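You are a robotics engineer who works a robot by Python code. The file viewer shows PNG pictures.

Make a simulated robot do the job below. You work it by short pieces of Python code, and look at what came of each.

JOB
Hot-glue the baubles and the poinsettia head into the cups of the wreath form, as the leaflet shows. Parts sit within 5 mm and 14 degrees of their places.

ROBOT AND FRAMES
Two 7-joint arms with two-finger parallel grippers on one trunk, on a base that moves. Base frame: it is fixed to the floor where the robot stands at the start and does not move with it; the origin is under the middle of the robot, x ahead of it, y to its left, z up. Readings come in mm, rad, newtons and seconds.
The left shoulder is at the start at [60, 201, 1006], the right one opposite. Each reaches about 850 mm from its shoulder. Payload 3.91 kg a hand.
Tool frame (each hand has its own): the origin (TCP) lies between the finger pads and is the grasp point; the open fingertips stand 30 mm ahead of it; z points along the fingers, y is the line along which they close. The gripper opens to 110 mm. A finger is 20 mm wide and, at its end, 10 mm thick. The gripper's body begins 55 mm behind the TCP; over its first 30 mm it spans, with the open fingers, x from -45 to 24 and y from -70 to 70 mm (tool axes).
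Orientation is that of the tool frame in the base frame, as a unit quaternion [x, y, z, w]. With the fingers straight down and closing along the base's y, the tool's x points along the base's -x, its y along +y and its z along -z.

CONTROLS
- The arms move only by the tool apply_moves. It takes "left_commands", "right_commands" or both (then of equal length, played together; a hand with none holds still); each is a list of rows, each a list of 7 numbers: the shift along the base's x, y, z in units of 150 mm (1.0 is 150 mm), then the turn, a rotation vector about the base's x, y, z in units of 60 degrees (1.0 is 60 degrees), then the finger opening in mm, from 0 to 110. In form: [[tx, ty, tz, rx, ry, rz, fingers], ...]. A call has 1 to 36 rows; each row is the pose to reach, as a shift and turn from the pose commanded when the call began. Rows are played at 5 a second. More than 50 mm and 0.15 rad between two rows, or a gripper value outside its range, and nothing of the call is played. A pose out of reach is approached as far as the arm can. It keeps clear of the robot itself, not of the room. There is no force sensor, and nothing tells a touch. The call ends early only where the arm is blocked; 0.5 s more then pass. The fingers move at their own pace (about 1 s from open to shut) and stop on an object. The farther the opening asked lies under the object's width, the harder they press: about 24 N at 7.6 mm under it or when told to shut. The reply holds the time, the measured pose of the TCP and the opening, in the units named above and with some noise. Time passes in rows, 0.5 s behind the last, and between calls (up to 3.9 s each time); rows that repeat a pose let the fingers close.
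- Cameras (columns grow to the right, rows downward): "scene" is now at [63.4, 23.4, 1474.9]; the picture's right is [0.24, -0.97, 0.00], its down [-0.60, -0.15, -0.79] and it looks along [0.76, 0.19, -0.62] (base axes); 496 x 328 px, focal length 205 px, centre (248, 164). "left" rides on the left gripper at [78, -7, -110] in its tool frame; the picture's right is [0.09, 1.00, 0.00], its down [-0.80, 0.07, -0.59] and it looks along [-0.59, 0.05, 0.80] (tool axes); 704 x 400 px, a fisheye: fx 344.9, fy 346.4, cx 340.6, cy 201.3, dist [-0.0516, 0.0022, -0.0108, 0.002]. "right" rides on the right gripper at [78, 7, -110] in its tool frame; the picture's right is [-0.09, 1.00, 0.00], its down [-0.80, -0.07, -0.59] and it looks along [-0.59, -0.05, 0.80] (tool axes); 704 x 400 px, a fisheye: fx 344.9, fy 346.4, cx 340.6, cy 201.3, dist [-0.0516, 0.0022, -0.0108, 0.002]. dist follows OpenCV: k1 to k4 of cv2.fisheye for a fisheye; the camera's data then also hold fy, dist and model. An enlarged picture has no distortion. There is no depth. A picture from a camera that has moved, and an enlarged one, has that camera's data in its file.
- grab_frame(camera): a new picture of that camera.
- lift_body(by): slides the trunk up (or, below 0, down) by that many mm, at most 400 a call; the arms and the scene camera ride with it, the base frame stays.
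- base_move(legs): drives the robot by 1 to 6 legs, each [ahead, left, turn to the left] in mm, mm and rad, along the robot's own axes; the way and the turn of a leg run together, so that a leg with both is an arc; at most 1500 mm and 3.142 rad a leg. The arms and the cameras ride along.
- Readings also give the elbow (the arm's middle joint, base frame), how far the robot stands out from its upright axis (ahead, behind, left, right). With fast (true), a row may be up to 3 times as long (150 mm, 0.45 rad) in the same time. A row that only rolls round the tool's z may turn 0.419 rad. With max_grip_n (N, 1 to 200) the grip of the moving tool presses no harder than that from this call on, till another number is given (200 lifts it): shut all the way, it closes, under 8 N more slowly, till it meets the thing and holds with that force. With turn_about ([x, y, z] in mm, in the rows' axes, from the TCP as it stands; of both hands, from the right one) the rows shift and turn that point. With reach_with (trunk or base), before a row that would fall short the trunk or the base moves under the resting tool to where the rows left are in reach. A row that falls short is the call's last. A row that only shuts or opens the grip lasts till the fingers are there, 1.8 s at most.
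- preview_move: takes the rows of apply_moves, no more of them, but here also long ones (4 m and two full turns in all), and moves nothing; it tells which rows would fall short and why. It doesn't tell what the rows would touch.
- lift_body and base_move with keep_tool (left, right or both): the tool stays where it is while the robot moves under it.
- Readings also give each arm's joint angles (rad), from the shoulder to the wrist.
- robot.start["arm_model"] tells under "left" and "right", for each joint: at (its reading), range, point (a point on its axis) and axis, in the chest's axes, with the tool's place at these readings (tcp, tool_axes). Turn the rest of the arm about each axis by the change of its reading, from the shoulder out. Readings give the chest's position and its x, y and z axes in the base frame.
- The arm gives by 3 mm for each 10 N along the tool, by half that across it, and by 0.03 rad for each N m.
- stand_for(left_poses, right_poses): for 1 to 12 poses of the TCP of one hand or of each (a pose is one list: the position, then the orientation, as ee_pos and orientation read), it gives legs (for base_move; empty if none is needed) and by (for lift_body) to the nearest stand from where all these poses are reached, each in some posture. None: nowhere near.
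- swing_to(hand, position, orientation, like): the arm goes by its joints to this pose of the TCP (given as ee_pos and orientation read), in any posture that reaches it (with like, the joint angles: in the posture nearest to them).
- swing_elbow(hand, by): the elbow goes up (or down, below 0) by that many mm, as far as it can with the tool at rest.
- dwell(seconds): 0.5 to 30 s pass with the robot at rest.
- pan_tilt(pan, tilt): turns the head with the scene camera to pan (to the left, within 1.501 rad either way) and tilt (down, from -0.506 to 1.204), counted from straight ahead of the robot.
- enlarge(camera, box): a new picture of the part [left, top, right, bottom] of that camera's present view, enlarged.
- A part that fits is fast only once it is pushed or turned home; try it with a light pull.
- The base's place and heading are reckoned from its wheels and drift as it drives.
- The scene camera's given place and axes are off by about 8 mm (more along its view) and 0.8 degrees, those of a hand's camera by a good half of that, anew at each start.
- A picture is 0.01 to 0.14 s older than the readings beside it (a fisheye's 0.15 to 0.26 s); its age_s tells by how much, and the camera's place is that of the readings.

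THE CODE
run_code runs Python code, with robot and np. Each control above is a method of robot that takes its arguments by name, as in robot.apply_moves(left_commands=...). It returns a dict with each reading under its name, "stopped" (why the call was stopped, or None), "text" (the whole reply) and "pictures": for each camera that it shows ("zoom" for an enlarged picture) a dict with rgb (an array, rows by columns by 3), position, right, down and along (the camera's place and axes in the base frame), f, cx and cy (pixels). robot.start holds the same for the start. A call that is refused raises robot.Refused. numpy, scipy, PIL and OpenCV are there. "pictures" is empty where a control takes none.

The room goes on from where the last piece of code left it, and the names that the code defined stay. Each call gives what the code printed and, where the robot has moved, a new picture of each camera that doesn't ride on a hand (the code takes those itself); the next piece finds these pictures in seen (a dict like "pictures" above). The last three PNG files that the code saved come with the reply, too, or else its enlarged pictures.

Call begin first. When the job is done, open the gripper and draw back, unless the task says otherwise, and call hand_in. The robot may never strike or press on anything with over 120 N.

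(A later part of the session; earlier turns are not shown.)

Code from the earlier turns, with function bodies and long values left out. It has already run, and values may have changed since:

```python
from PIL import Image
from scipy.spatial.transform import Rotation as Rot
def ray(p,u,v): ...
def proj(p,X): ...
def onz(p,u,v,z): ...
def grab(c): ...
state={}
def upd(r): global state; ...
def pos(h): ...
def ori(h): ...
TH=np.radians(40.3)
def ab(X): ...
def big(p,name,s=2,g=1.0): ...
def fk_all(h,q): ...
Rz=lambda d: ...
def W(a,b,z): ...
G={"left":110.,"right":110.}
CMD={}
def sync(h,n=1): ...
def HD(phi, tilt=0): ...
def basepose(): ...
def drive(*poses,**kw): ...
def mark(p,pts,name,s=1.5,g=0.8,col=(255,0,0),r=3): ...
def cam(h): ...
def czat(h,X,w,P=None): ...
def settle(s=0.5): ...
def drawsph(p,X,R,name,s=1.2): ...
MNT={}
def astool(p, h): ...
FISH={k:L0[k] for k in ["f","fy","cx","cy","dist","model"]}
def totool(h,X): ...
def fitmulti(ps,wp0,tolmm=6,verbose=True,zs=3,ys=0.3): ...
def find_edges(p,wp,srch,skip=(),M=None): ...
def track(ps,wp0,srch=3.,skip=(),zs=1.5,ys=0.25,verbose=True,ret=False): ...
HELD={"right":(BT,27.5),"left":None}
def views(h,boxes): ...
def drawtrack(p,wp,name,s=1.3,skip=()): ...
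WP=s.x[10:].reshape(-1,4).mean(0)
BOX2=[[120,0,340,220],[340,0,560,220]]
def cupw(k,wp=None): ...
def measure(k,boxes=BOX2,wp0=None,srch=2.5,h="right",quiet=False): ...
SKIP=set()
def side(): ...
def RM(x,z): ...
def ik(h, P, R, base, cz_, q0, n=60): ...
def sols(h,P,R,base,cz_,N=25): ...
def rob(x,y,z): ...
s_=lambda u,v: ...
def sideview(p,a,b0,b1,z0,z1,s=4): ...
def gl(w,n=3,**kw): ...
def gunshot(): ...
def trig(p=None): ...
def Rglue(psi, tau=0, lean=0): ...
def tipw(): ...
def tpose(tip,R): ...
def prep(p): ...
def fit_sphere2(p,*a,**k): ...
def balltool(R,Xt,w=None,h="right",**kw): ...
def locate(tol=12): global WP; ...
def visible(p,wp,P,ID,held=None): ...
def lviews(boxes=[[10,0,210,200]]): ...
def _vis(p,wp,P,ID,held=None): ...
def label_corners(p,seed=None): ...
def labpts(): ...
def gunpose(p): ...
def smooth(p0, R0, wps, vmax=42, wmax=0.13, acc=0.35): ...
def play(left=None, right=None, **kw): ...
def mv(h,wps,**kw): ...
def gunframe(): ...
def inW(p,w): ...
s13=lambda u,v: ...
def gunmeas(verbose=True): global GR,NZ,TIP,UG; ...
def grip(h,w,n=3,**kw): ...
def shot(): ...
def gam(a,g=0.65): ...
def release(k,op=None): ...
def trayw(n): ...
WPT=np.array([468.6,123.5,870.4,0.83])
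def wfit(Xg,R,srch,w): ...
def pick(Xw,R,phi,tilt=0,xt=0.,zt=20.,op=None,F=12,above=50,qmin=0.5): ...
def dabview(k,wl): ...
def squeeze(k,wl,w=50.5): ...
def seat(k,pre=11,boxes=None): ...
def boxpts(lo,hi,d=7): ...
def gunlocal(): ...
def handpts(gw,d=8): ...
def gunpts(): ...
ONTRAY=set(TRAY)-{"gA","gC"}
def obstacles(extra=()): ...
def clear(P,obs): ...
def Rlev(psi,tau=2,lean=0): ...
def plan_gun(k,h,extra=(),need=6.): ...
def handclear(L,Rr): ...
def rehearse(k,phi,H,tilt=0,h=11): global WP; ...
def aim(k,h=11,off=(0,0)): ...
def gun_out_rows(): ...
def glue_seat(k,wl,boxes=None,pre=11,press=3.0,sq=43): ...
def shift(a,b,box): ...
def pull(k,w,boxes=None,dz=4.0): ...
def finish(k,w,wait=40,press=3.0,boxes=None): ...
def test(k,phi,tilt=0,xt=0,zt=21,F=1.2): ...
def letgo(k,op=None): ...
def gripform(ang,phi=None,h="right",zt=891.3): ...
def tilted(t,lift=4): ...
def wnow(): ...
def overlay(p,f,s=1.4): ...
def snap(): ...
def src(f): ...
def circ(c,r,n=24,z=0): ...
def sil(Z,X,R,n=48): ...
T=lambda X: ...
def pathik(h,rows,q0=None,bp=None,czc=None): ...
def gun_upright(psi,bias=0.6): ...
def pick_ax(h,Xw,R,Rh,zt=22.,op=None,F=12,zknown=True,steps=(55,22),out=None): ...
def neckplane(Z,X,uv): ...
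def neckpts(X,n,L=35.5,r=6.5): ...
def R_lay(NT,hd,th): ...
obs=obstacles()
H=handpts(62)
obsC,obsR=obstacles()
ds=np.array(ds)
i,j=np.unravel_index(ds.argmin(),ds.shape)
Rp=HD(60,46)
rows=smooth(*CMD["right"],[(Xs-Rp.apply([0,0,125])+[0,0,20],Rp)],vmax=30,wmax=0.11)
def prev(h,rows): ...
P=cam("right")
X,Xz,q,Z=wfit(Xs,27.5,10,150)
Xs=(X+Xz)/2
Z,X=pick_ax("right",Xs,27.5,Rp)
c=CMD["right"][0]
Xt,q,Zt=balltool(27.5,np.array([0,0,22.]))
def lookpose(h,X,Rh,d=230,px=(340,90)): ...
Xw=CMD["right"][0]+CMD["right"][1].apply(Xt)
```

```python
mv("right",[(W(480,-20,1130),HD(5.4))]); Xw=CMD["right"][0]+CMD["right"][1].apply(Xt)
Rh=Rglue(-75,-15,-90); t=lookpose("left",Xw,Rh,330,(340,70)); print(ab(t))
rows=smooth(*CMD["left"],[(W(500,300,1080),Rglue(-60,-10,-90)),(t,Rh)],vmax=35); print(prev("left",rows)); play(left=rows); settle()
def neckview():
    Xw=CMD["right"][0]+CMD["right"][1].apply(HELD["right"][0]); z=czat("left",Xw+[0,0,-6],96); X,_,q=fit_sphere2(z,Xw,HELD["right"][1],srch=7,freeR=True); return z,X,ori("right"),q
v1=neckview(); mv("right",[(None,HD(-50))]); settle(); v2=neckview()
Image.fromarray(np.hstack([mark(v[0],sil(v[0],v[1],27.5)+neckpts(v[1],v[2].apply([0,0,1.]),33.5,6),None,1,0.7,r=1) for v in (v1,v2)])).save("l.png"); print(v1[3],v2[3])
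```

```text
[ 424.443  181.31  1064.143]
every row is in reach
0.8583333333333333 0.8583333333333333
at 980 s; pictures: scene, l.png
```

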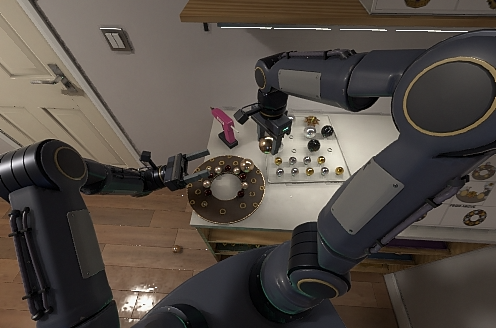

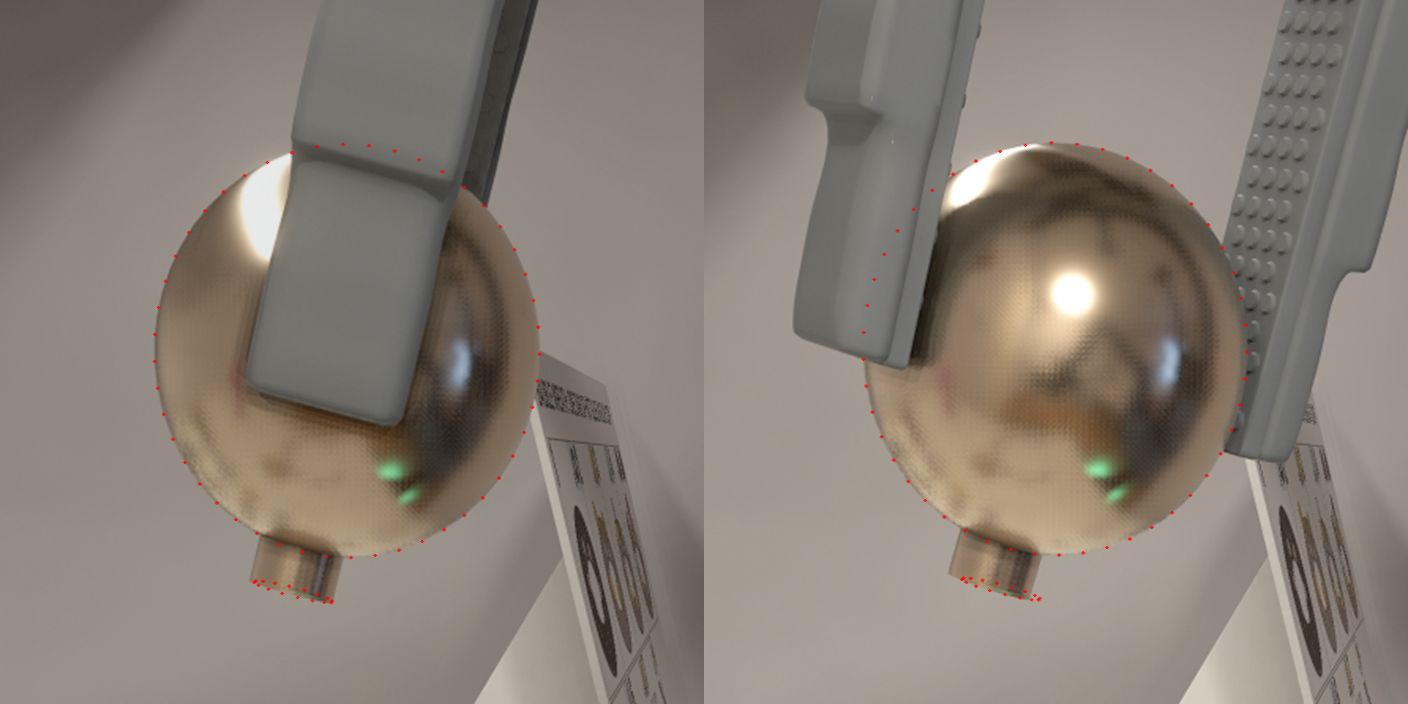

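```python
def neckfrom(vs):
    ms=[v[2].inv().apply(neckplane(v[0],v[1],uv)[0]) for v,uv in vs]; n=np.cross(*ms); n/=np.linalg.norm(n); return n*np.sign(n[2])
NT=neckfrom([(v1,(292,592)),(v2,(288,587))]); print(NT)
def upright(phi,NT,tilt=0):
    R0=HD(phi,tilt); n=R0.apply(NT); ax=np.cross(n,[0,0,-1.]); s=np.linalg.norm(ax)
    return Rot.from_rotvec(ax/s*np.arcsin(s))*R0 if s>1e-6 else R0
Rh=upright(5.4,NT); Xg=trayw("gA"); tcp=Xg-Rh.apply(Xt)
play(right=smooth(*CMD["right"],[(np.r_[tcp[:2],1060],Rh),(np.r_[tcp[:2],1005],Rh)]),left=smooth(*CMD["left"],[(W(430,330,1100),Rglue(-45,0,-90))])); settle()
ring=np.r_[Xg[:2],869.]
def rview(X,w=60):
    u,v=proj(astool(dict(rgb=None,**FISH),"right"),totool("right",X)); l,t=int(np.clip(u-w/2,0,704-w)),int(np.clip(v-w/2,0,400-w)); return views("right",[[l,t,l+w,t+w]])[0]
Z=rview(ring); mark(Z,circ(ring,7.3)+circ(ring,9.5),"r.png",1,0.9,r=1)
```

```text
[0.001 0.044 0.999]
at 983 s; pictures: scene, r.png
```

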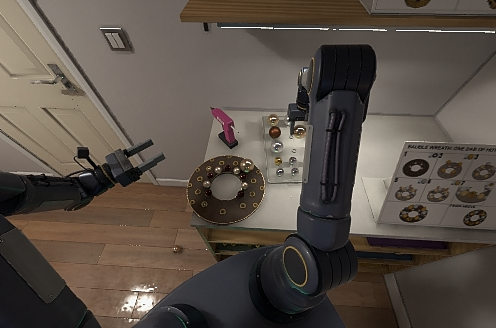

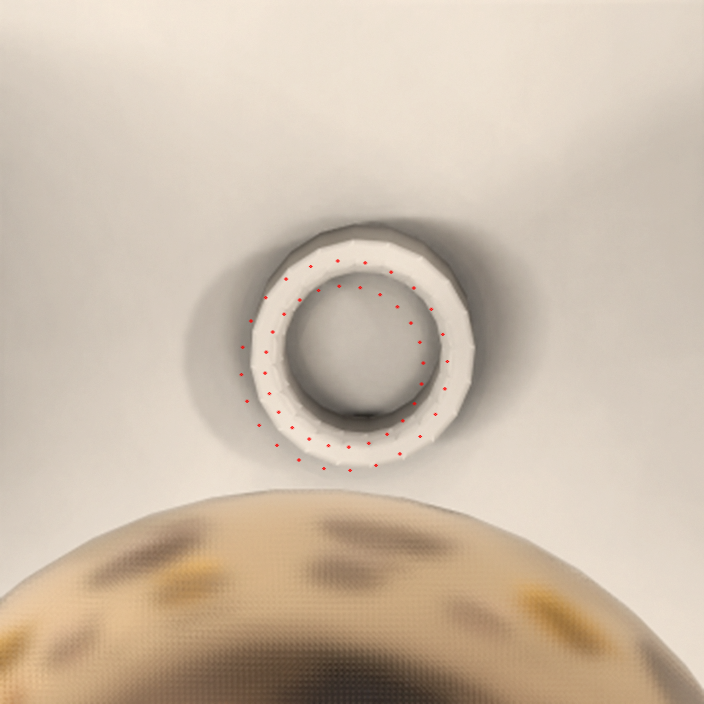

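```python
ring=onz(Z,363,352,870.); print(ab(ring))
Xt,q,Zt=balltool(27.5,Xt); print(Xt,q); HELD["right"]=(Xt,27.5)
e=CMD["right"][0]+Z["Rm"].apply(Xt)-np.r_[ring[:2],900.3]; print(ab(e))
tcp=CMD["right"][0]-e
mv("right",[(tcp+[0,0,40],None),(tcp+[0,0,9],None)],vmax=20); settle(); print(ab(pos("right")-CMD["right"][0]))
mv("right",[(tcp+[0,0,0],None)],vmax=2.5); settle(); print(ab(pos("right")-CMD["right"][0]),balltool(27.5,Xt)[:2])
grip("right",58.5,3); settle(1); X3,q,Zt=balltool(27.5,Xt); print("after opening",X3,q); HELD["right"]=None
drawsph(Zt,X3,27.5,"r.png",1.0)
```

```text
[ 666.135 -150.917  870.   ]
[ 0.6   -0.089 20.539] 0.9416666666666667
[ 1.723 -1.638 84.18 ]
[-1.279 -0.872  1.08 ]
[-2.09  -1.365  0.78 ] (array([ 0.602, -0.054, 20.621]), 0.9666666666666667)
after opening [ 0.991  0.66  20.747] 0.9416666666666667
at 989 s; pictures: scene, r.png
```

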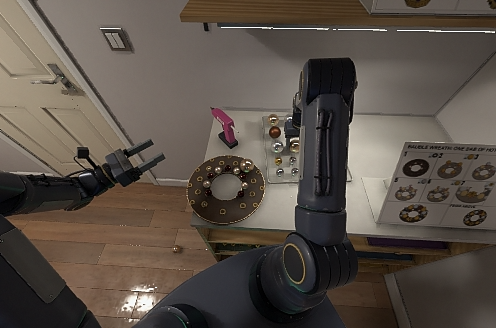

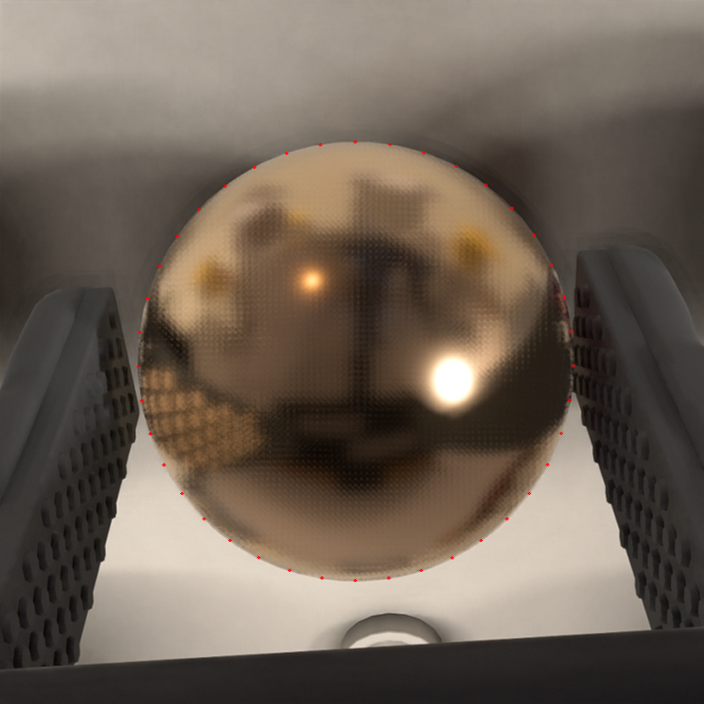

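```python
grip("right",66,2); settle(0.5); print(balltool(27.5,X3)[:2])
c=CMD["right"][0]; mv("right",[(c+[0,0,35],None)],vmax=14); mv("right",[(np.r_[c[:2],1040],None)]); ONTRAY.add("gA"); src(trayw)
play(right=smooth(*CMD["right"],[(W(440,-40,1130),HD(20))]),left=smooth(*CMD["left"],[(W(300,400,1150),Rglue(-10,45,-90))]))
print(state["stands out"],state["left_joint angles"],state["right_joint angles"])
r=upd(robot.pan_tilt(pan=0.9,tilt=0.9)); big(grab("scene"),"s.png",2.2,0.8)
r=upd(robot.pan_tilt(pan=1.5,tilt=0.9)); big(grab("scene"),"l.png",2.2,0.8)
```

```text
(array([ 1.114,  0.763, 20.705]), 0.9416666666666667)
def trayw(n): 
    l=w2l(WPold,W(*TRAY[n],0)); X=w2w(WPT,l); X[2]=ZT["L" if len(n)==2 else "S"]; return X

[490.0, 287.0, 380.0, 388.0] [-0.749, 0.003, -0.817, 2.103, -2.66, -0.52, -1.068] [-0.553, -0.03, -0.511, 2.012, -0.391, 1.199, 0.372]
at 999 s; pictures: scene, s.png, l.png
```

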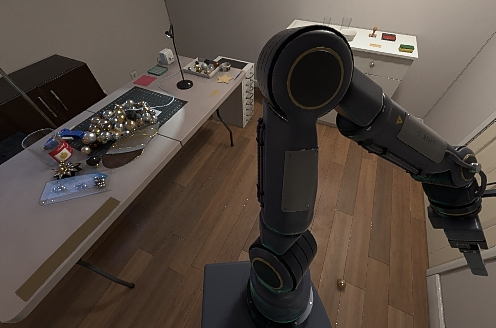

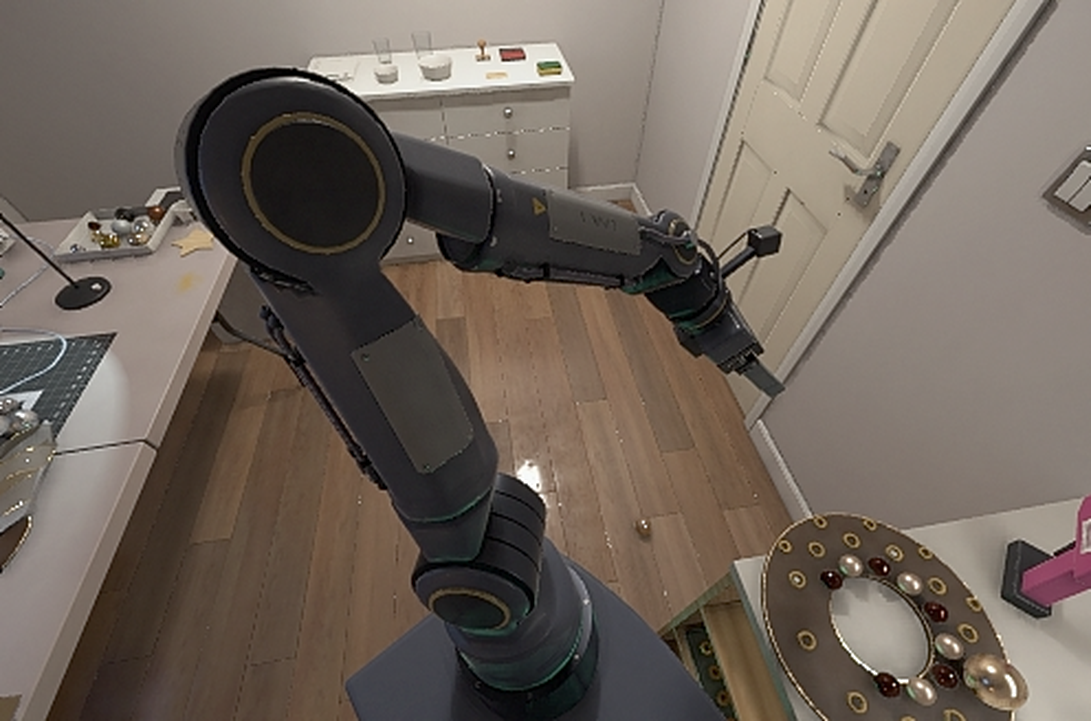

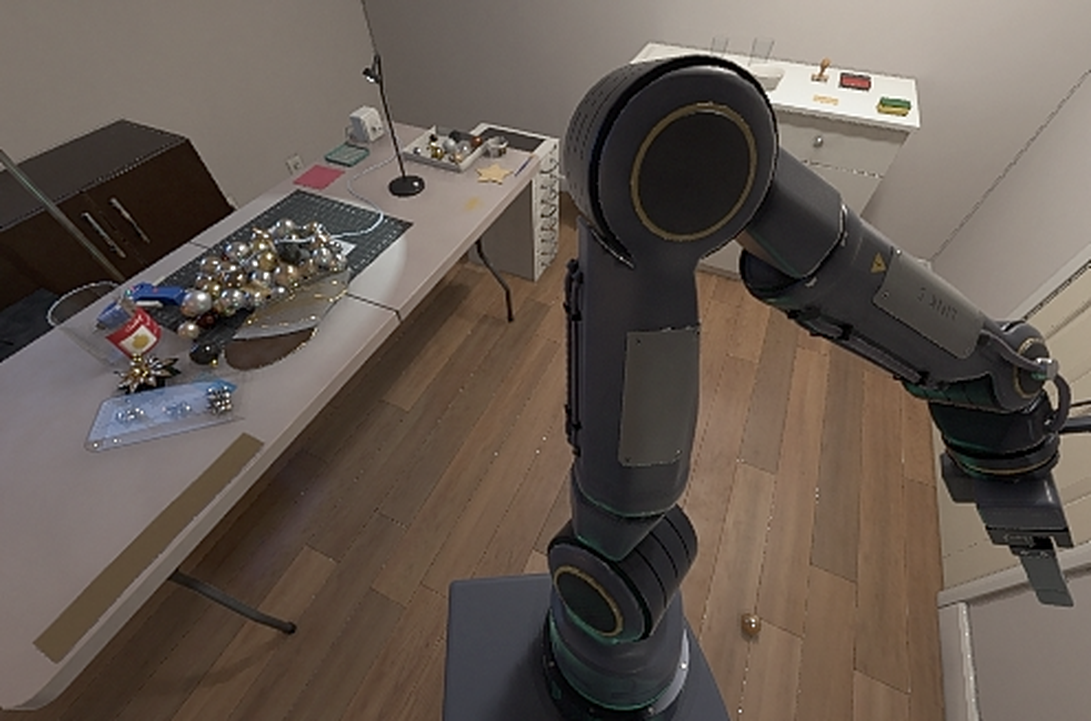

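```python
WORK=basepose().copy(); QR_WORK=list(state["right_joint angles"])
upd(robot.pan_tilt(pan=-0.7,tilt=1.15))
drive((-90,22,30.288),(-90,640,30.288)); settle()
XF=W(385,552,27.5); psn=grab("scene"); big(psn,"s.png",2.2,0.8); print(proj(psn,XF),ab(pos("right")),ab(pos("left")))
```

```text
base [-95.44  635.308  30.117]
[245.395 192.589] [ 332.842  575.377 1130.4  ] [ 194.765 1016.468 1149.   ]
at 1007 s; pictures: scene, s.png
```

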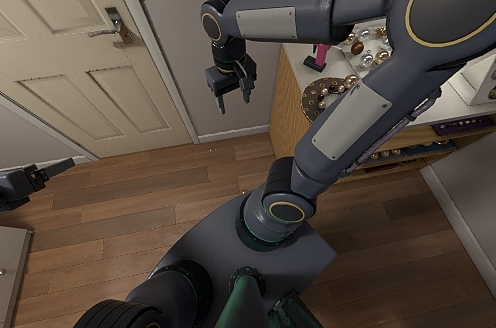

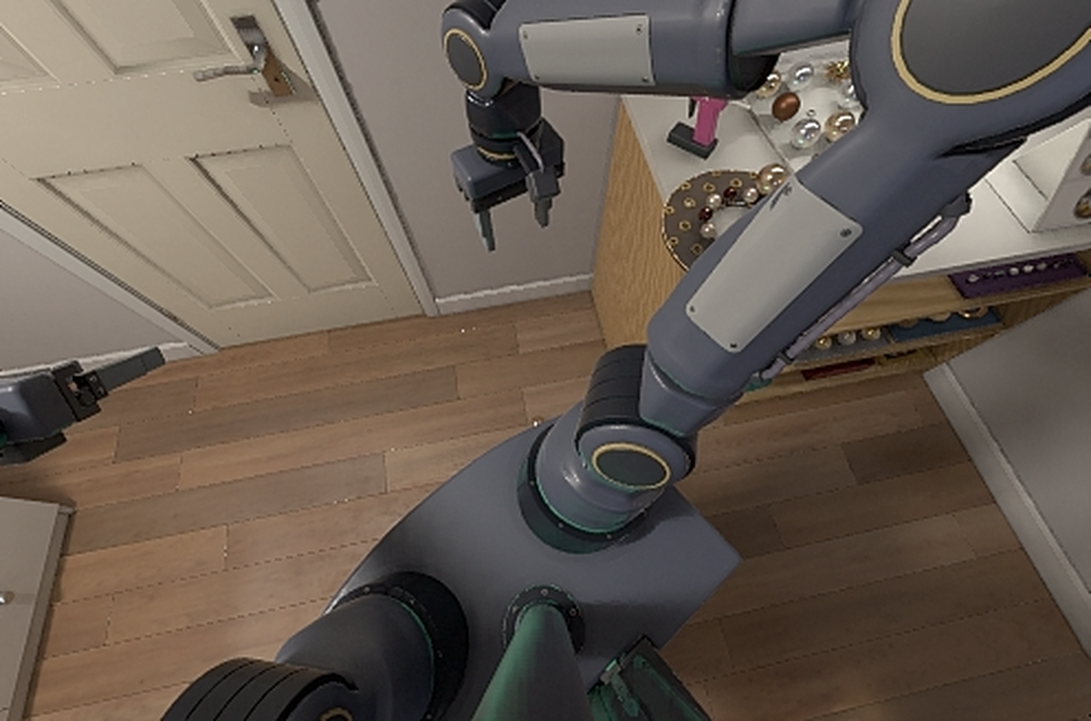

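```python
print(ab(state["right_elbow"]),ab(state["left_elbow"]),state["trunk travel left (down, up)"])
CZ_WORK=state["chest position"][2]
for by in (-300,-250):
    r=upd(robot.lift_body(by=by)); print(r["stopped"],state["chest position"][2])
sync("left"); sync("right")
Rh=HD(20); rows=smooth(*CMD["right"],[(W(385,552,400),Rh),(W(385,552,170),Rh)],vmax=40)
print(prev("right",rows+smooth(*rows[-1],[(W(385,552,48),Rh)])))
o=pathik("right",rows+[(W(385,552,48),Rh)]); print(o[len(o)//2][2],o[-1])
```

```text
[ 113.325  383.787 1449.3  ] [-200.408  939.494 1451.   ] [-578.0, 12.0]
None 835.4
None 586.1
every row is in reach
[array([ 57., 490., 586.]), array([294., 522., 825.]), array([385., 552., 528.])] (array([ 0.524,  1.477, -0.104,  1.519, -1.724,  0.202,  1.362]), np.float64(0.03258824806283218), [array([ 57., 490., 586.]), array([394., 490., 559.]), array([385., 552., 253.])], np.float64(0.5829731553292454))
at 1014 s; pictures: scene
```

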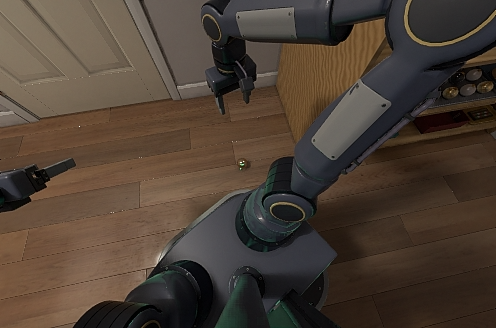

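```python
play(right=[(p,r,70) for p,r in rows]); settle()
P=cam("right"); big(P,"r.png",2,0.7)
X,Xz,q,Z=wfit(XF,27.5,16,150); print(ab(X),ab(Xz),q,ab(state["right_elbow"])); drawsph(Z,X,27.5,"l.png",1)
```

```text
[394.549 557.842  31.445] [395.834 558.276  27.5  ] 0.9333333333333333 [378.797 548.86  687.1  ]
at 1018 s; pictures: scene, r.png, l.png
```

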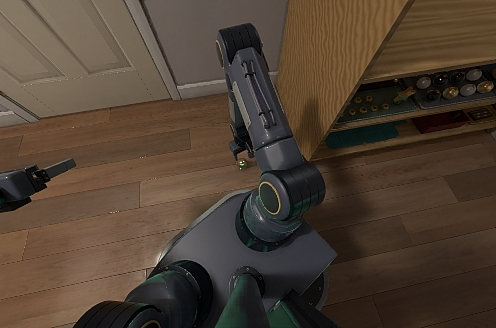

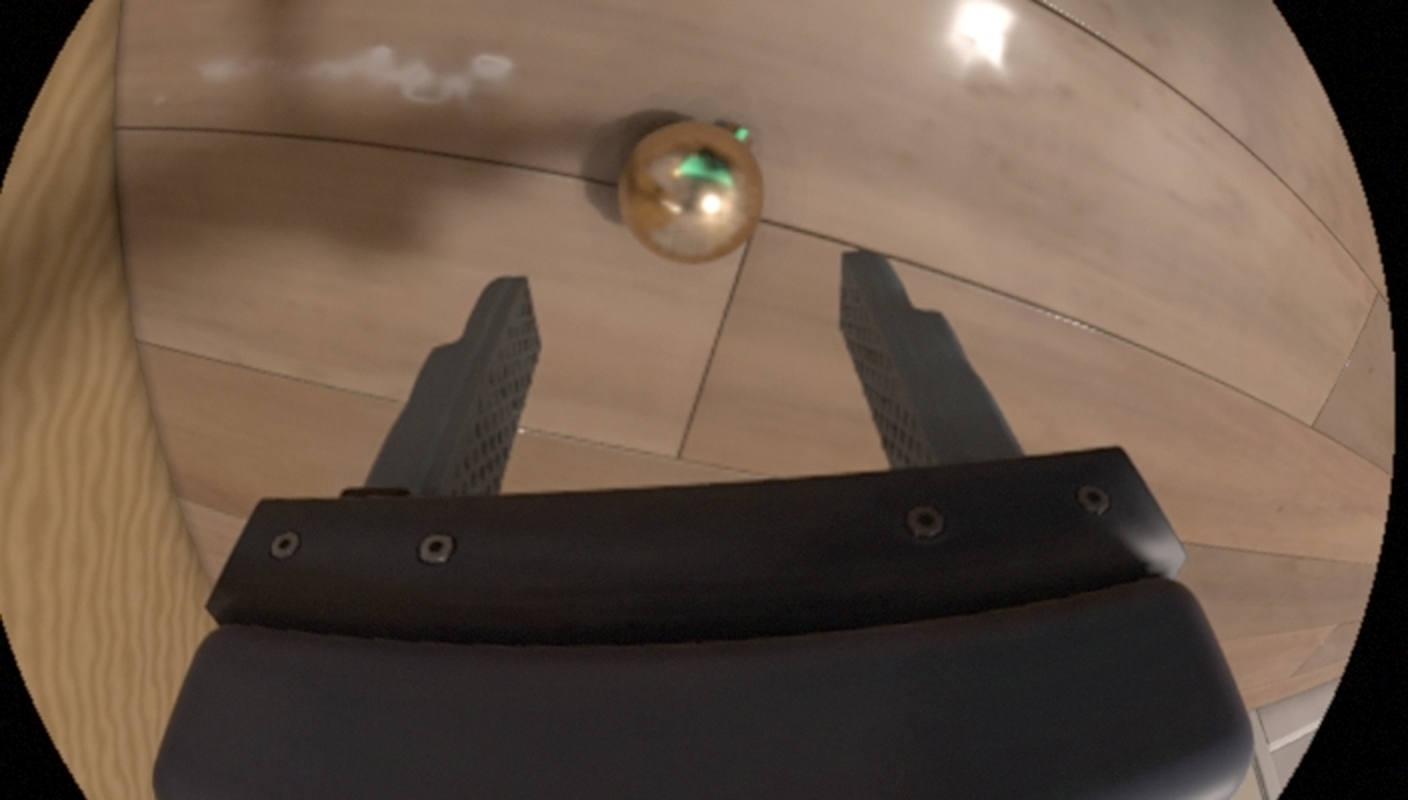

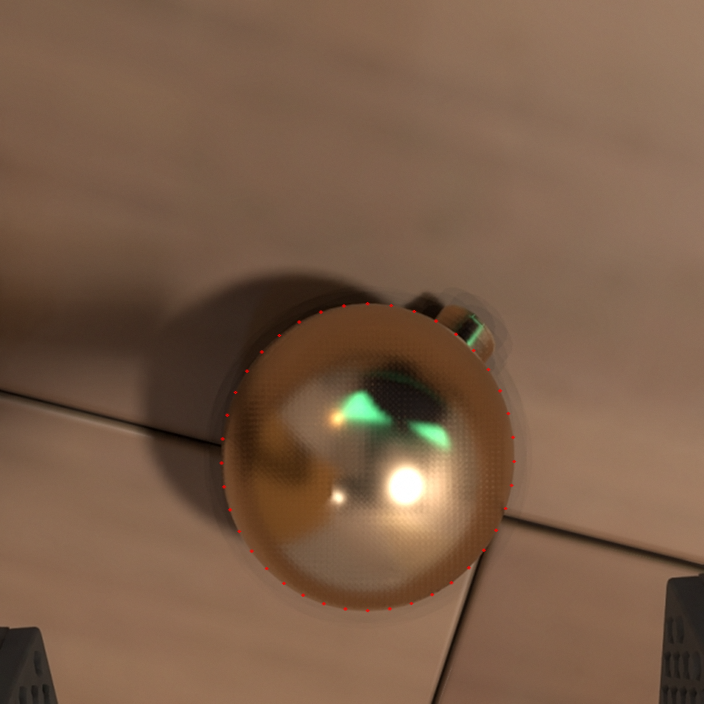

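```python
m,cs=neckplane(Z,X,(467,329)); az=np.radians(np.arange(90,270,0.5)); th=np.radians(46.5)
N=np.array([W(np.cos(a)*np.sin(th),np.sin(a)*np.sin(th),-np.cos(th)) for a in az]); i=np.argmin(abs(N@m)); print("neck heading",np.degrees(az[i])); NW=N[i]
Rh=HD(60); print(prev("right",smooth(*CMD["right"],[(W(395,558,130),Rh),(W(395,558,48),Rh)])))
Z,X=pick_ax("right",W(395.5,558,28.5),27.5,Rh,zt=19,steps=(70,25)); NT=Rh.inv().apply(NW); print(NT)
c=CMD["right"][0]; mv("right",[(c+[0,0,8],None)],vmax=4); mv("right",[(c+[0,0,60],None)],vmax=20); settle()
Xt,q,Zt=balltool(27.5,np.array([0,0,19.])); print(Xt,q,state["right_grip_width"]); HELD["right"]=(Xt,27.5); drawsph(Zt,Xt,27.5,"r.png",1)
```

```text
neck heading 147.0
every row is in reach
 hover [395.412 556.68   30.88 ] [395.908 557.422  28.5  ] 0.97
 hover [395.232 556.684  30.203] [395.684 557.377  28.5  ] 0.94
 at [394.797 556.436  30.196] [0.398 0.226 0.003] 0.98
 grip 54.4
[-0.038  0.724  0.688]
[ 1.029 -0.072 17.141] 1.0 54.4
at 1029 s; pictures: scene, r.png
```

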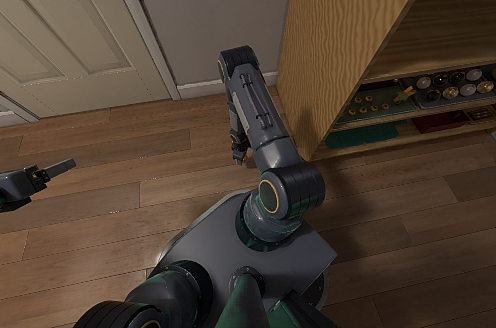

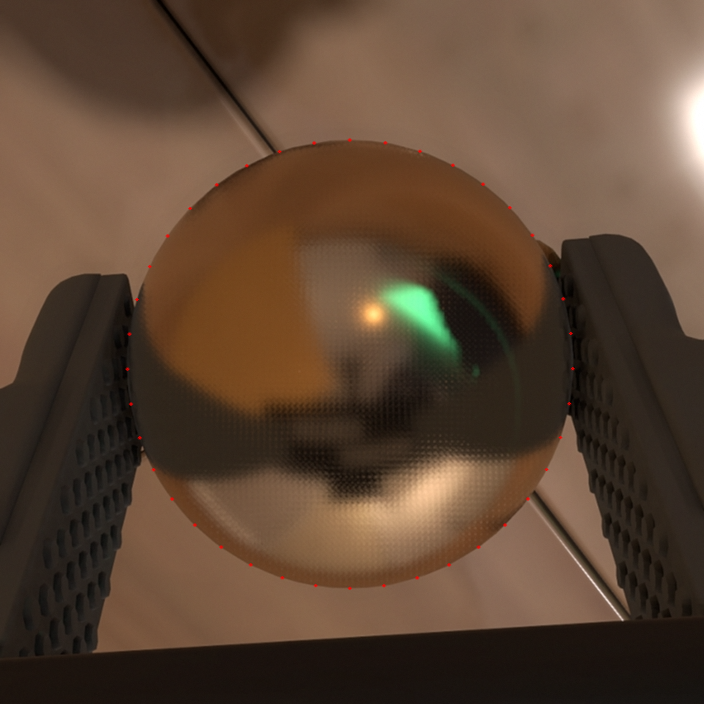

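```python
mv("right",[(W(390,556,300),HD(30)),(W(333,575,583),HD(20))],vmax=36)
for by in (280,CZ_WORK-586.1-280):
    r=upd(robot.lift_body(by=float(by))); print(r["stopped"],state["chest position"][2])
sync("left"); sync("right"); upd(robot.pan_tilt(pan=-0.452,tilt=0.949)); print(ab(pos("right")),state["right_grip_width"])
drive((-90,22,30.288),(-35,22,30.288)); settle(); print(balltool(27.5,Xt)[:2])
WP_before=WP.copy()
mv("right",[(W(430,90,1085),HD(30))]); settle()
ps=views("right",[None]); w_=fitmulti(ps,WP,tolmm=25,ys=3,verbose=False); w_=track(views("right",BOX2),np.r_[w_[:2],870.3,w_[3]],srch=3,ys=1.5,skip=SKIP); print(w_-WP_before)
drawtrack(ps[0],w_,"r.png")
```

```text
None 862.8
None 1129.2
[ 331.855  575.295 1129.4  ] 54.4
base [-33.93   20.908  30.174]
(array([ 0.97 , -0.069, 23.701]), 0.9583333333333334)
track [465.659 128.986 870.122   1.697] n 446/481 rms 0.98
[-2.137  2.72  -0.178  0.283]
at 1050 s; pictures: scene, r.png
```

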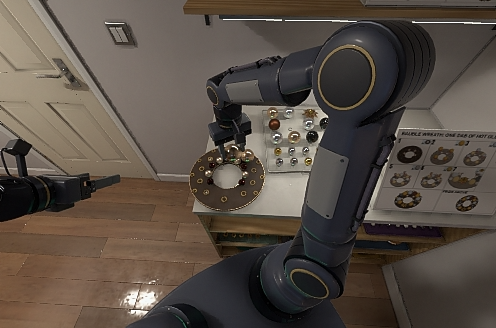

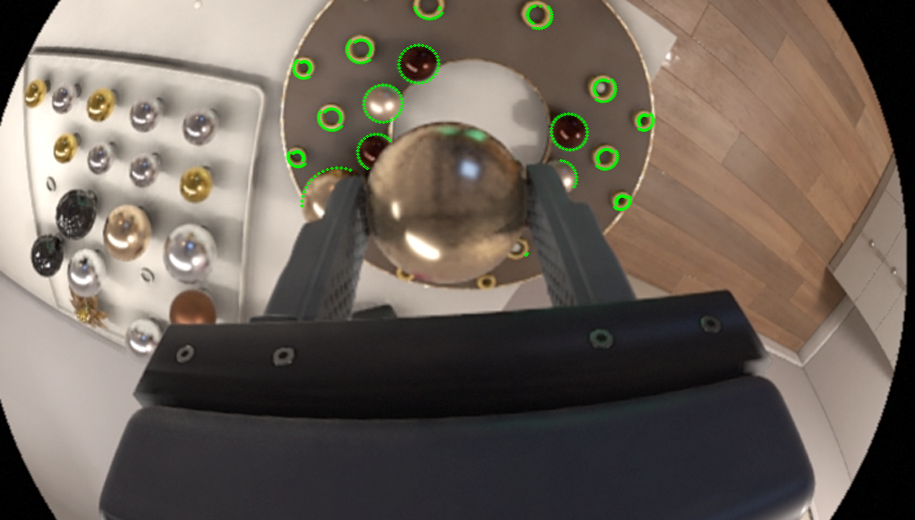

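```python
DRIFT=w_-WP_before; WP=w_.copy(); WP[2]=870.3; WPT[:2]+=DRIFT[:2]
Xt,q,Zt=balltool(27.5,np.array([1,0,23.7])); print(Xt,q); HELD["right"]=(Xt,27.5)
Rl=HD(-27); print(ab(Rl.apply(NT))); Xs=W(440,-105,887.5); tcp=Xs-Rl.apply(Xt)
mv("right",[(np.r_[tcp[:2],1040],Rl),(tcp+[0,0,12],None)],vmax=30,wmax=0.1); settle()
Xt,q,Zt=balltool(27.5,Xt); print(Xt,q); tcp=Xs-Rl.apply(Xt)
mv("right",[(tcp+[0,0,3],None)],vmax=5); mv("right",[(tcp+[0,0,-0.3],None)],vmax=1.5); settle(); print((pos("right")-CMD["right"][0]).round(1), balltool(27.5,Xt)[:2])
grip("right",58.5,3); settle(1); grip("right",66,2); settle(1); Xt3,q,Zt=balltool(27.5,Xt); print("after opening",Xt3,q); HELD["right"]=None
drawsph(Zt,Xt3,27.5,"r.png",1.0)
```

```text
[ 1.081 -0.053 23.323] 0.9583333333333334
[ 0.363  0.628 -0.688]
[ 1.01  -0.011 23.511] 0.9583333333333334
[ 0.3 -2.7  2.7] (array([ 1.02 , -0.067, 23.594]), 0.9666666666666667)
after opening [ 0.643 -0.071 20.134] 0.9583333333333334
at 1061 s; pictures: scene, r.png
```

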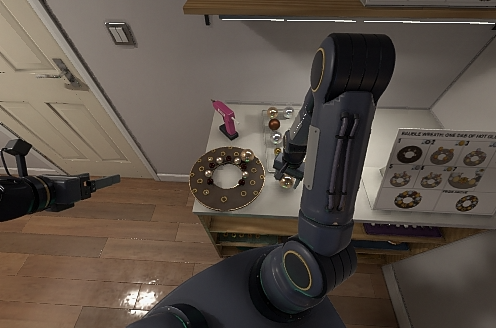

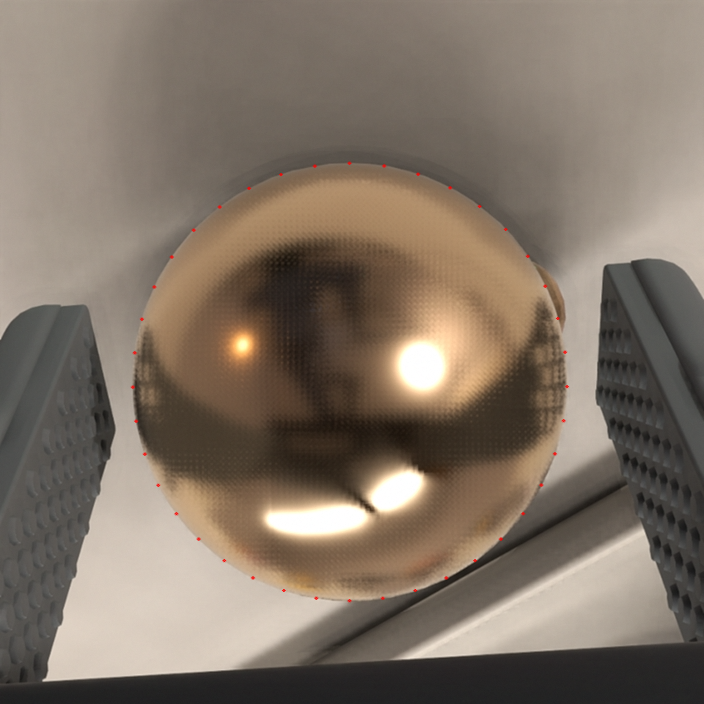

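```python
Xs=CMD["right"][0]+CMD["right"][1].apply(Xt3); print(ab(Xs)); Xs[2]=888.
mv("right",[(CMD["right"][0]+[0,0,30],None)],vmax=12); mv("right",[(CMD["right"][0]+[0,0,85],None)],vmax=25)
Rp=HD(60,46)
rows=smooth(*CMD["right"],[(Xs-Rp.apply([0,0,125])+[0,0,20],Rp)],vmax=30,wmax=0.11)
print(prev("right",rows+smooth(*rows[-1],[(Xs-Rp.apply([0,0,22]),None)])))
play(right=rows); settle(); print("elbow",ab(state["right_elbow"]),state["right_joint angles"])
assert ab(state["right_elbow"])[0]<220
Z,X=pick_ax("right",Xs,27.5,Rp)
c=CMD["right"][0]; mv("right",[(c+[0,0,8],None)],vmax=4); mv("right",[(c+[0,0,110],None)],vmax=25)
mv("right",[(W(450,-20,1060),HD(5.4)),(W(480,-20,1130),HD(5.4))],vmax=30,wmax=0.11); settle()
Xt,q,Zt=balltool(27.5,np.array([0,0,22.])); print(Xt,q,state["right_grip_width"],state["right_joint angles"]); HELD["right"]=(Xt,27.5)
Xw=CMD["right"][0]+CMD["right"][1].apply(Xt)
Rh=Rglue(-75,-15,-90); t=lookpose("left",Xw,Rh,330,(340,70))
rows=smooth(*CMD["left"],[(W(430,330,1100),Rglue(-45,0,-90)),(t,Rh)],vmax=35); print(prev("left",rows)); play(left=rows); settle()
v1=neckview(); mv("right",[(None,HD(-50))]); settle(); v2=neckview()
Image.fromarray(np.hstack([mark(v[0],sil(v[0],v[1],27.5)+neckpts(v[1],v[2].apply([0,0,1.]),33.5,6),None,1,0.7,r=1) for v in (v1,v2)])).save("l.png"); print(v1[3],v2[3])
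```

```text
[ 440.3   -105.22   890.577]
every row is in reach
elbow [ 106.332 -371.688 1356.2  ] [-0.719, -0.564, -1.719, 2.264, 0.175, 0.546, -1.883]
 hover [ 440.104 -108.73   888.569] [ 440.84  -107.554  888.   ] 0.91
 hover [ 440.416 -108.835  887.868] [ 440.204 -109.177  888.   ] 0.93
 at [ 440.536 -108.896  887.476] [ 0.731 -0.045 -0.439] 0.95
 grip 55.0
LAG right [-0.814 -4.138 -0.016]
[-0.462 -0.142 22.489] 0.975 55.0 [-2.14, -0.456, -1.862, 1.709, -0.784, 1.459, 0.86]
every row is in reach
0.8583333333333333 0.8333333333333334
at 1092 s; pictures: scene, l.png
```

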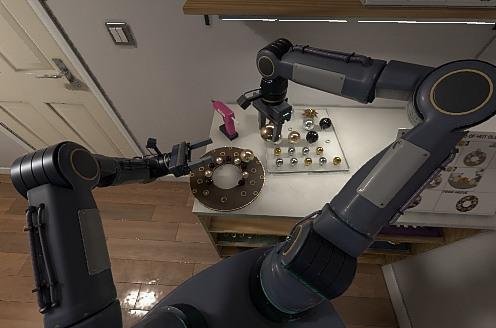

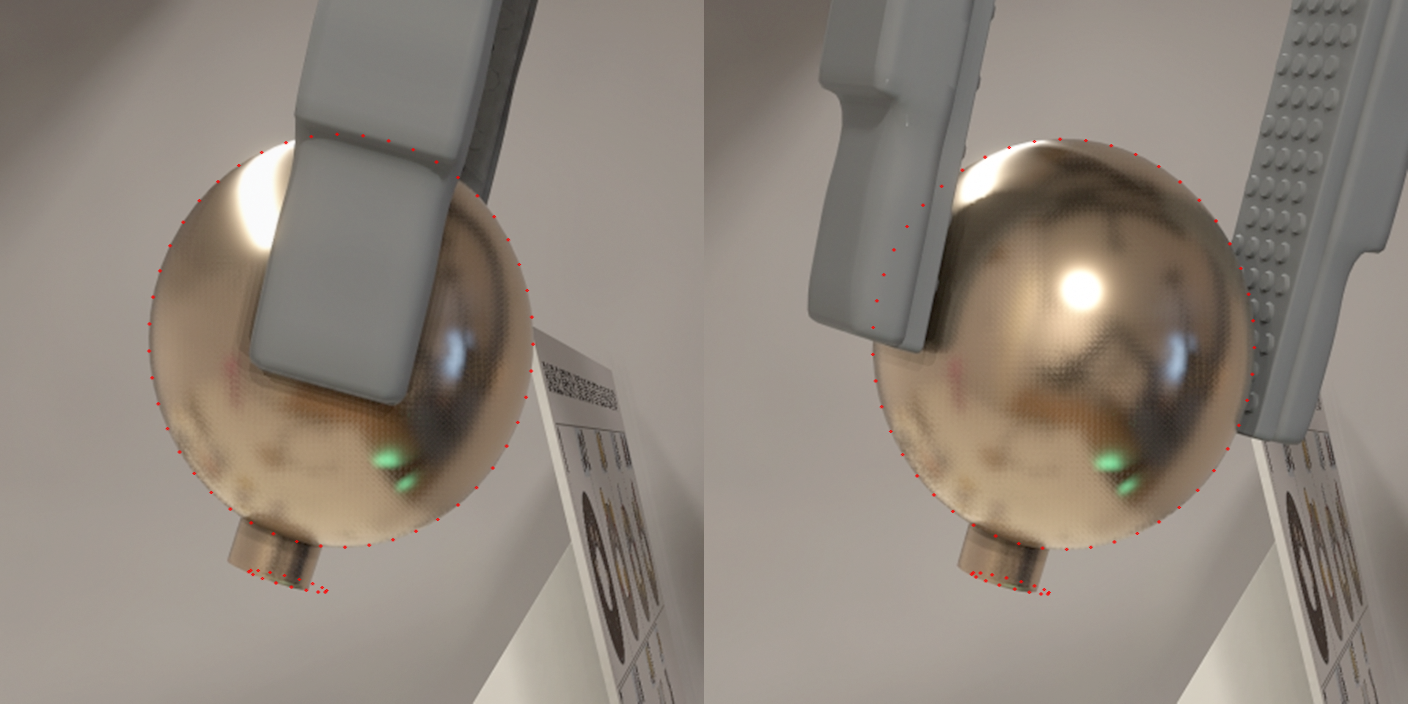

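```python
NT=neckfrom([(v1,(268,577)),(v2,(998-704,581))]); print(NT, ab(state["right_elbow"]),state["right_joint angles"])
play(left=smooth(*CMD["left"],[(W(430,330,1100),Rglue(-45,0,-90))]),right=smooth(*CMD["right"],[(W(520,-40,1080),HD(5.4))]))
print(ab(state["right_elbow"]),state["right_joint angles"])
r=upd(robot.swing_elbow(hand="right",by=120)); print(r["text"][:300]); print(ab(state["right_elbow"]),state["right_joint angles"],ab(pos("right")))
print([ (s[0],s[1],s[2]) for s in sols("right",W(520,-40,1080),HD(5.4),basepose(),state["chest position"][2],N=14)])
```

```text
[-0.086  0.014  0.996] [ 297.444 -275.59  1371.6  ] [-2.133, -0.452, -1.855, 1.714, -0.777, 1.459, 1.826]
[ 343.752 -296.899 1309.7  ] [-2.08, -0.698, -1.785, 1.669, -1.019, 1.508, 0.888]
time_s: 1095.8
left_ee_pos: [113.2, 529.3, 1100.8]
left_orientation: [0.708, 0.03, 0.7, 0.088]
left_grip_width: 80.6
left_joint angles: [-0.187, 0.871, -0.394, 1.635, -1.454, -1.417, -2.34]
left_elbow: [-153.0, 366.9, 1351.0]
right_ee_pos: [421.9, 303.4, 1079.6]
right_orientation: [-0.387, 0.922, -0
[ 308.423 -261.562 1371.5  ] [-2.251, -0.475, -2.173, 1.67, -0.773, 1.3, 0.724] [ 518.006  -41.487 1079.6  ]
[(0.95, array([-0.53,  0.49, -0.97,  1.66,  0.08,  1.06,  0.05]), array([ 250.,  -78., 1437.])), (0.95, array([-0.43,  0.44, -0.81,  1.66, -0.03,  1.06,  0.13]), array([ 255., -102., 1438.])), (0.94, array([-0.24,  0.38, -0.53,  1.66, -0.17,  1.07,  0.25]), array([ 263., -134., 1435.])), (0.94, array([-0.21,  0.37, -0.5 ,  1.66, -0.19,  1.07,  0.27]), array([ 264., -137., 1434.])), (0.93, array([-0.18,  0.36, -0.46,  1.66, -0.21,  1.07,  0.28]), array([ 265., -141., 1434.])), (0.81, array([ 0.61,  0.38,  0.57,  1.66, -0.6 ,  1.2 ,  0.59]), array([ 296., -224., 1399.])), (0.76, array([ 0.77,  0.43,  0.8 ,  1.66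, -0.7 ,  1.25,  0.67]), array([ 306., -245., 1384.])), (0.48, array([-0.67,  1.25, -1.89,  1.66, -2.09, -1.53,  2.46]), array([ 260.,  132., 1298.])), (0.21, array([ 0.4 ,  0.35,  0.29,  1.66,  2.65, -1.15, -2.63]), array([ 286., -202., 1413.]))]
at 1096 s; pictures: scene
```

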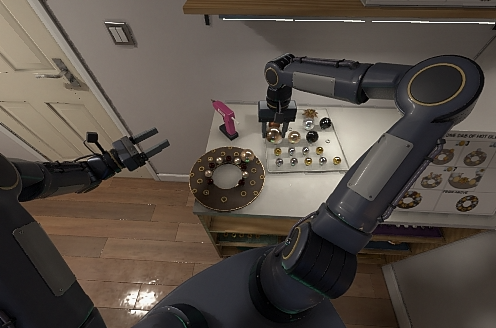

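```python
drive((WORK[0]+DRIFT[0]-1,WORK[1]+DRIFT[1],30.288)); settle()
Xt,q,Zt=balltool(27.5,Xt); print(Xt,q); HELD["right"]=(Xt,27.5)
Rh=upright(5.4,NT); Xg=trayw("gC"); tcp=Xg-Rh.apply(Xt)
rows=smooth(*CMD["right"],[(np.r_[tcp[:2],1060],Rh),(np.r_[tcp[:2],1008],Rh)],vmax=30); t_=prev("right",rows+[(tcp+[0,0,50],Rh),(tcp,Rh)]); print(t_)
assert t_.startswith("every")
play(right=rows); settle(); print(ab(state["right_elbow"]),state["right_joint angles"])
ring=np.r_[Xg[:2],870.]
Z=rview(ring); mark(Z,circ(ring,7.3)+circ(ring,10.3),"r.png",1,0.9,r=1)
```

```text
base [ 8.067 25.283 30.174]
[-0.353 -0.076 22.318] 0.975
right hand would fall short: row 8, 9, 10, 11, 12 (row 8: joint 1 at its end (1 is at the shoulder); short by 25.0 mm and 0.017 rad; another posture of the arm reaches the last pose; with reach_with the robot looks for a place from which the rows are in reach)
Traceback (most recent call last):
  File "code137", line 5, in <module>
    assert t_.startswith("every")
           ~~~~~~~~~~~~~^^^^^^^^^
AssertionError
at 1098 s; pictures: scene, 1362_zoom.png
```

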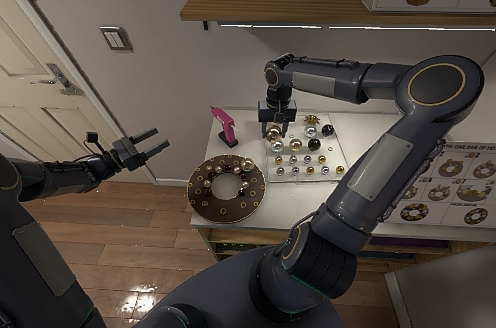

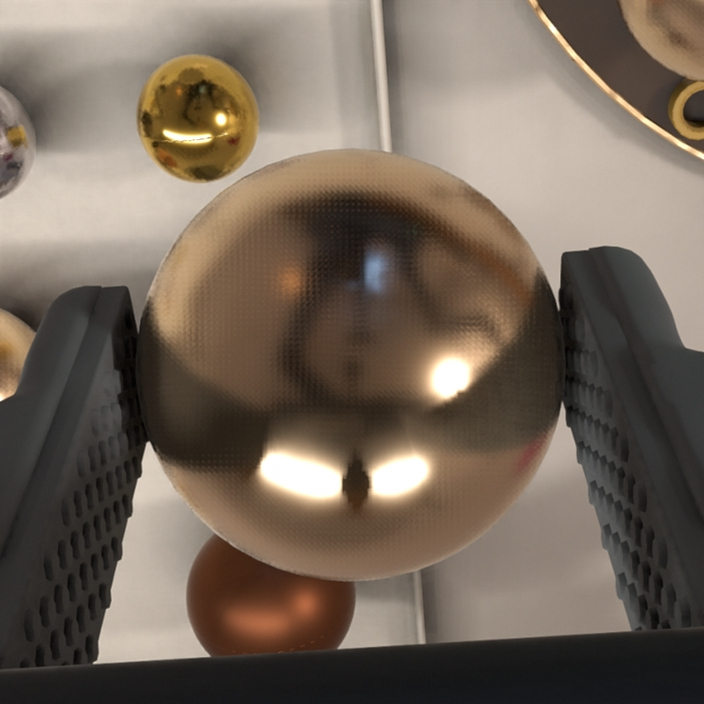

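```python
def fkw(h,q):
    bp=basepose(); Rb=Rz(np.degrees(TH)+bp[2]); c=W(bp[0],bp[1],state["chest position"][2]); t,Rt,pts,_=fk_all(h,q)
    return ab(Rb.apply(t)+c),ab(Rb.apply(Rt[:,2])),[ab(Rb.apply(p)+c).round() for p in (pts[3],pts[5])]
Pt=W(470,-70,1150); Rt_=HD(5.4)
rows=smooth(*CMD["right"],[(Pt,Rt_)]); print(prev("right",rows))
qa=pathik("right",rows)[-1][0]; qb=ik("right",Pt,Rt_,basepose(),state["chest position"][2],np.array([-0.55,0.0,-0.5,2.0,-0.39,1.2,0.37]))[0]; print(qa.round(2),qb.round(2))
for s in np.linspace(0,1,9): 
    t,z,p=fkw("right",qa+(qb-qa)*s); print(t.round(),z.round(2),p)
```

```text
every row is in reach
[-1.99  0.03 -2.11  1.87 -0.34  1.26  0.42] [-0.48 -0.02 -0.57  1.87 -0.38  1.27  0.45]
[ 470.  -70. 1150.] [-0. -0. -1.] [array([ 211., -215., 1451.]), array([ 470.,  -70., 1355.])]
[ 470.  -69. 1148.] [-0.01 -0.   -1.  ] [array([ 213., -215., 1450.]), array([ 471.,  -68., 1353.])]
[ 470.  -69. 1147.] [-0.01 -0.01 -1.  ] [array([ 215., -216., 1450.]), array([ 472.,  -68., 1352.])]
[ 470.  -68. 1146.] [-0.01 -0.01 -1.  ] [array([ 217., -217., 1449.]), array([ 473.,  -67., 1351.])]
[ 470.  -68. 1145.] [-0.01 -0.   -1.  ] [array([ 218., -219., 1448.]), array([ 473.,  -67., 1350.])]
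[ 470.  -68. 1146.] [-0.01 -0.   -1.  ] [array([ 218., -220., 1448.]), array([ 473.,  -68., 1351.])]
[ 470.  -69. 1147.] [-0.01 -0.   -1.  ] [array([ 218., -222., 1447.]), array([ 472.,  -69., 1352.])]
[ 470.  -69. 1148.] [-0.01  0.   -1.  ] [array([ 217., -224., 1447.]), array([ 471.,  -69., 1353.])]
[ 470.  -70. 1150.] [ 0.  0. -1.] [array([ 215., -225., 1447.]), array([ 470.,  -70., 1355.])]
at 1098 s; pictures: scene
```

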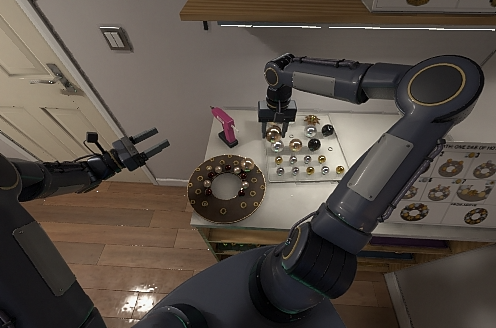

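```python
play(right=rows); print(state["right_joint angles"])
r=upd(robot.swing_to(hand="right",position=[float(x) for x in Pt],orientation=[float(x) for x in Rt_.as_quat()],like=[float(x) for x in qb])); print(r["stopped"],state["right_joint angles"],ab(pos("right")))
CMD["right"]=[Pt.copy(),Rt_]; QFIX=(Pt.copy(),Rt_,qb.copy()); settle()
Xt,q,Zt=balltool(27.5,Xt); print(Xt,q); HELD["right"]=(Xt,27.5)
Rh=upright(5.4,NT); Xg=trayw("gC"); tcp=Xg-Rh.apply(Xt)
rows=smooth(*CMD["right"],[(W(560,-90,1060),Rh),(np.r_[tcp[:2],1040],Rh),(np.r_[tcp[:2],1008],Rh)],vmax=30); t_=prev("right",rows+[(tcp+[0,0,50],Rh),(tcp,Rh)]); print(t_)
assert t_.startswith("every")
play(right=rows); settle(); print(ab(state["right_elbow"]),state["right_joint angles"])
ring=np.r_[Xg[:2],870.]
Z=rview(ring); mark(Z,circ(ring,7.3)+circ(ring,10.3),"r.png",1,0.9,r=1)
```

```text
[-1.408, -0.208, -1.326, 1.881, -0.562, 1.379, 0.656]
None [-0.606, -0.045, -0.672, 1.888, -0.394, 1.283, 0.48] [ 468.817  -70.576 1150.   ]
[-0.358 -0.069 22.425] 1.0
every row is in reach
[ 463.005 -106.032 1283.9  ] [0.29, 0.962, -0.586, 0.716, 0.159, 1.424, -0.187]
at 1106 s; pictures: scene, r.png
```

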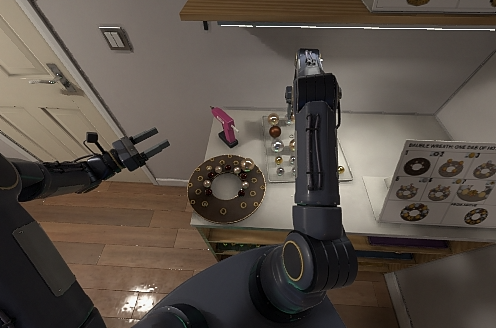

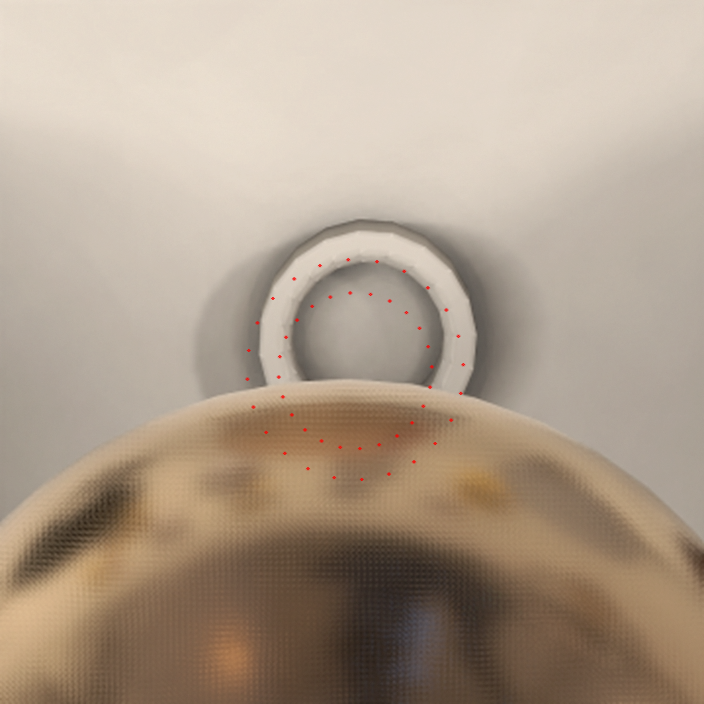

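```python
ring=onz(Z,368,340,870.); print(ab(ring)); RINGC=ring.copy()
Xt,q,Zt=balltool(27.5,Xt); print(Xt,q); HELD["right"]=(Xt,27.5)
e=CMD["right"][0]+Z["Rm"].apply(Xt)-np.r_[ring[:2],900.3]; print(ab(e))
tcp=CMD["right"][0]-e
mv("right",[(tcp+[0,0,40],None),(tcp+[0,0,9],None)],vmax=20); settle(); print(ab(pos("right")-CMD["right"][0]))
mv("right",[(tcp+[0,0,0],None)],vmax=2.5); settle(); print(ab(pos("right")-CMD["right"][0]),balltool(27.5,Xt)[:2])
grip("right",58.5,3); settle(1); X3,q,Zt=balltool(27.5,Xt); print("after opening",X3,q); HELD["right"]=None
drawsph(Zt,X3,27.5,"r.png",1.0)
```

```text
[ 748.06  -140.765  870.   ]
[-0.319 -0.063 22.406] 0.9666666666666667
[ 2.851 -1.204 85.356]
[-0.282  0.078 -1.244]
[ 0.122 -0.527  1.256] (array([-0.438, -0.16 , 22.78 ]), 0.9416666666666667)
after opening [-0.097  0.141 21.983] 0.8833333333333333
at 1112 s; pictures: scene, r.png
```

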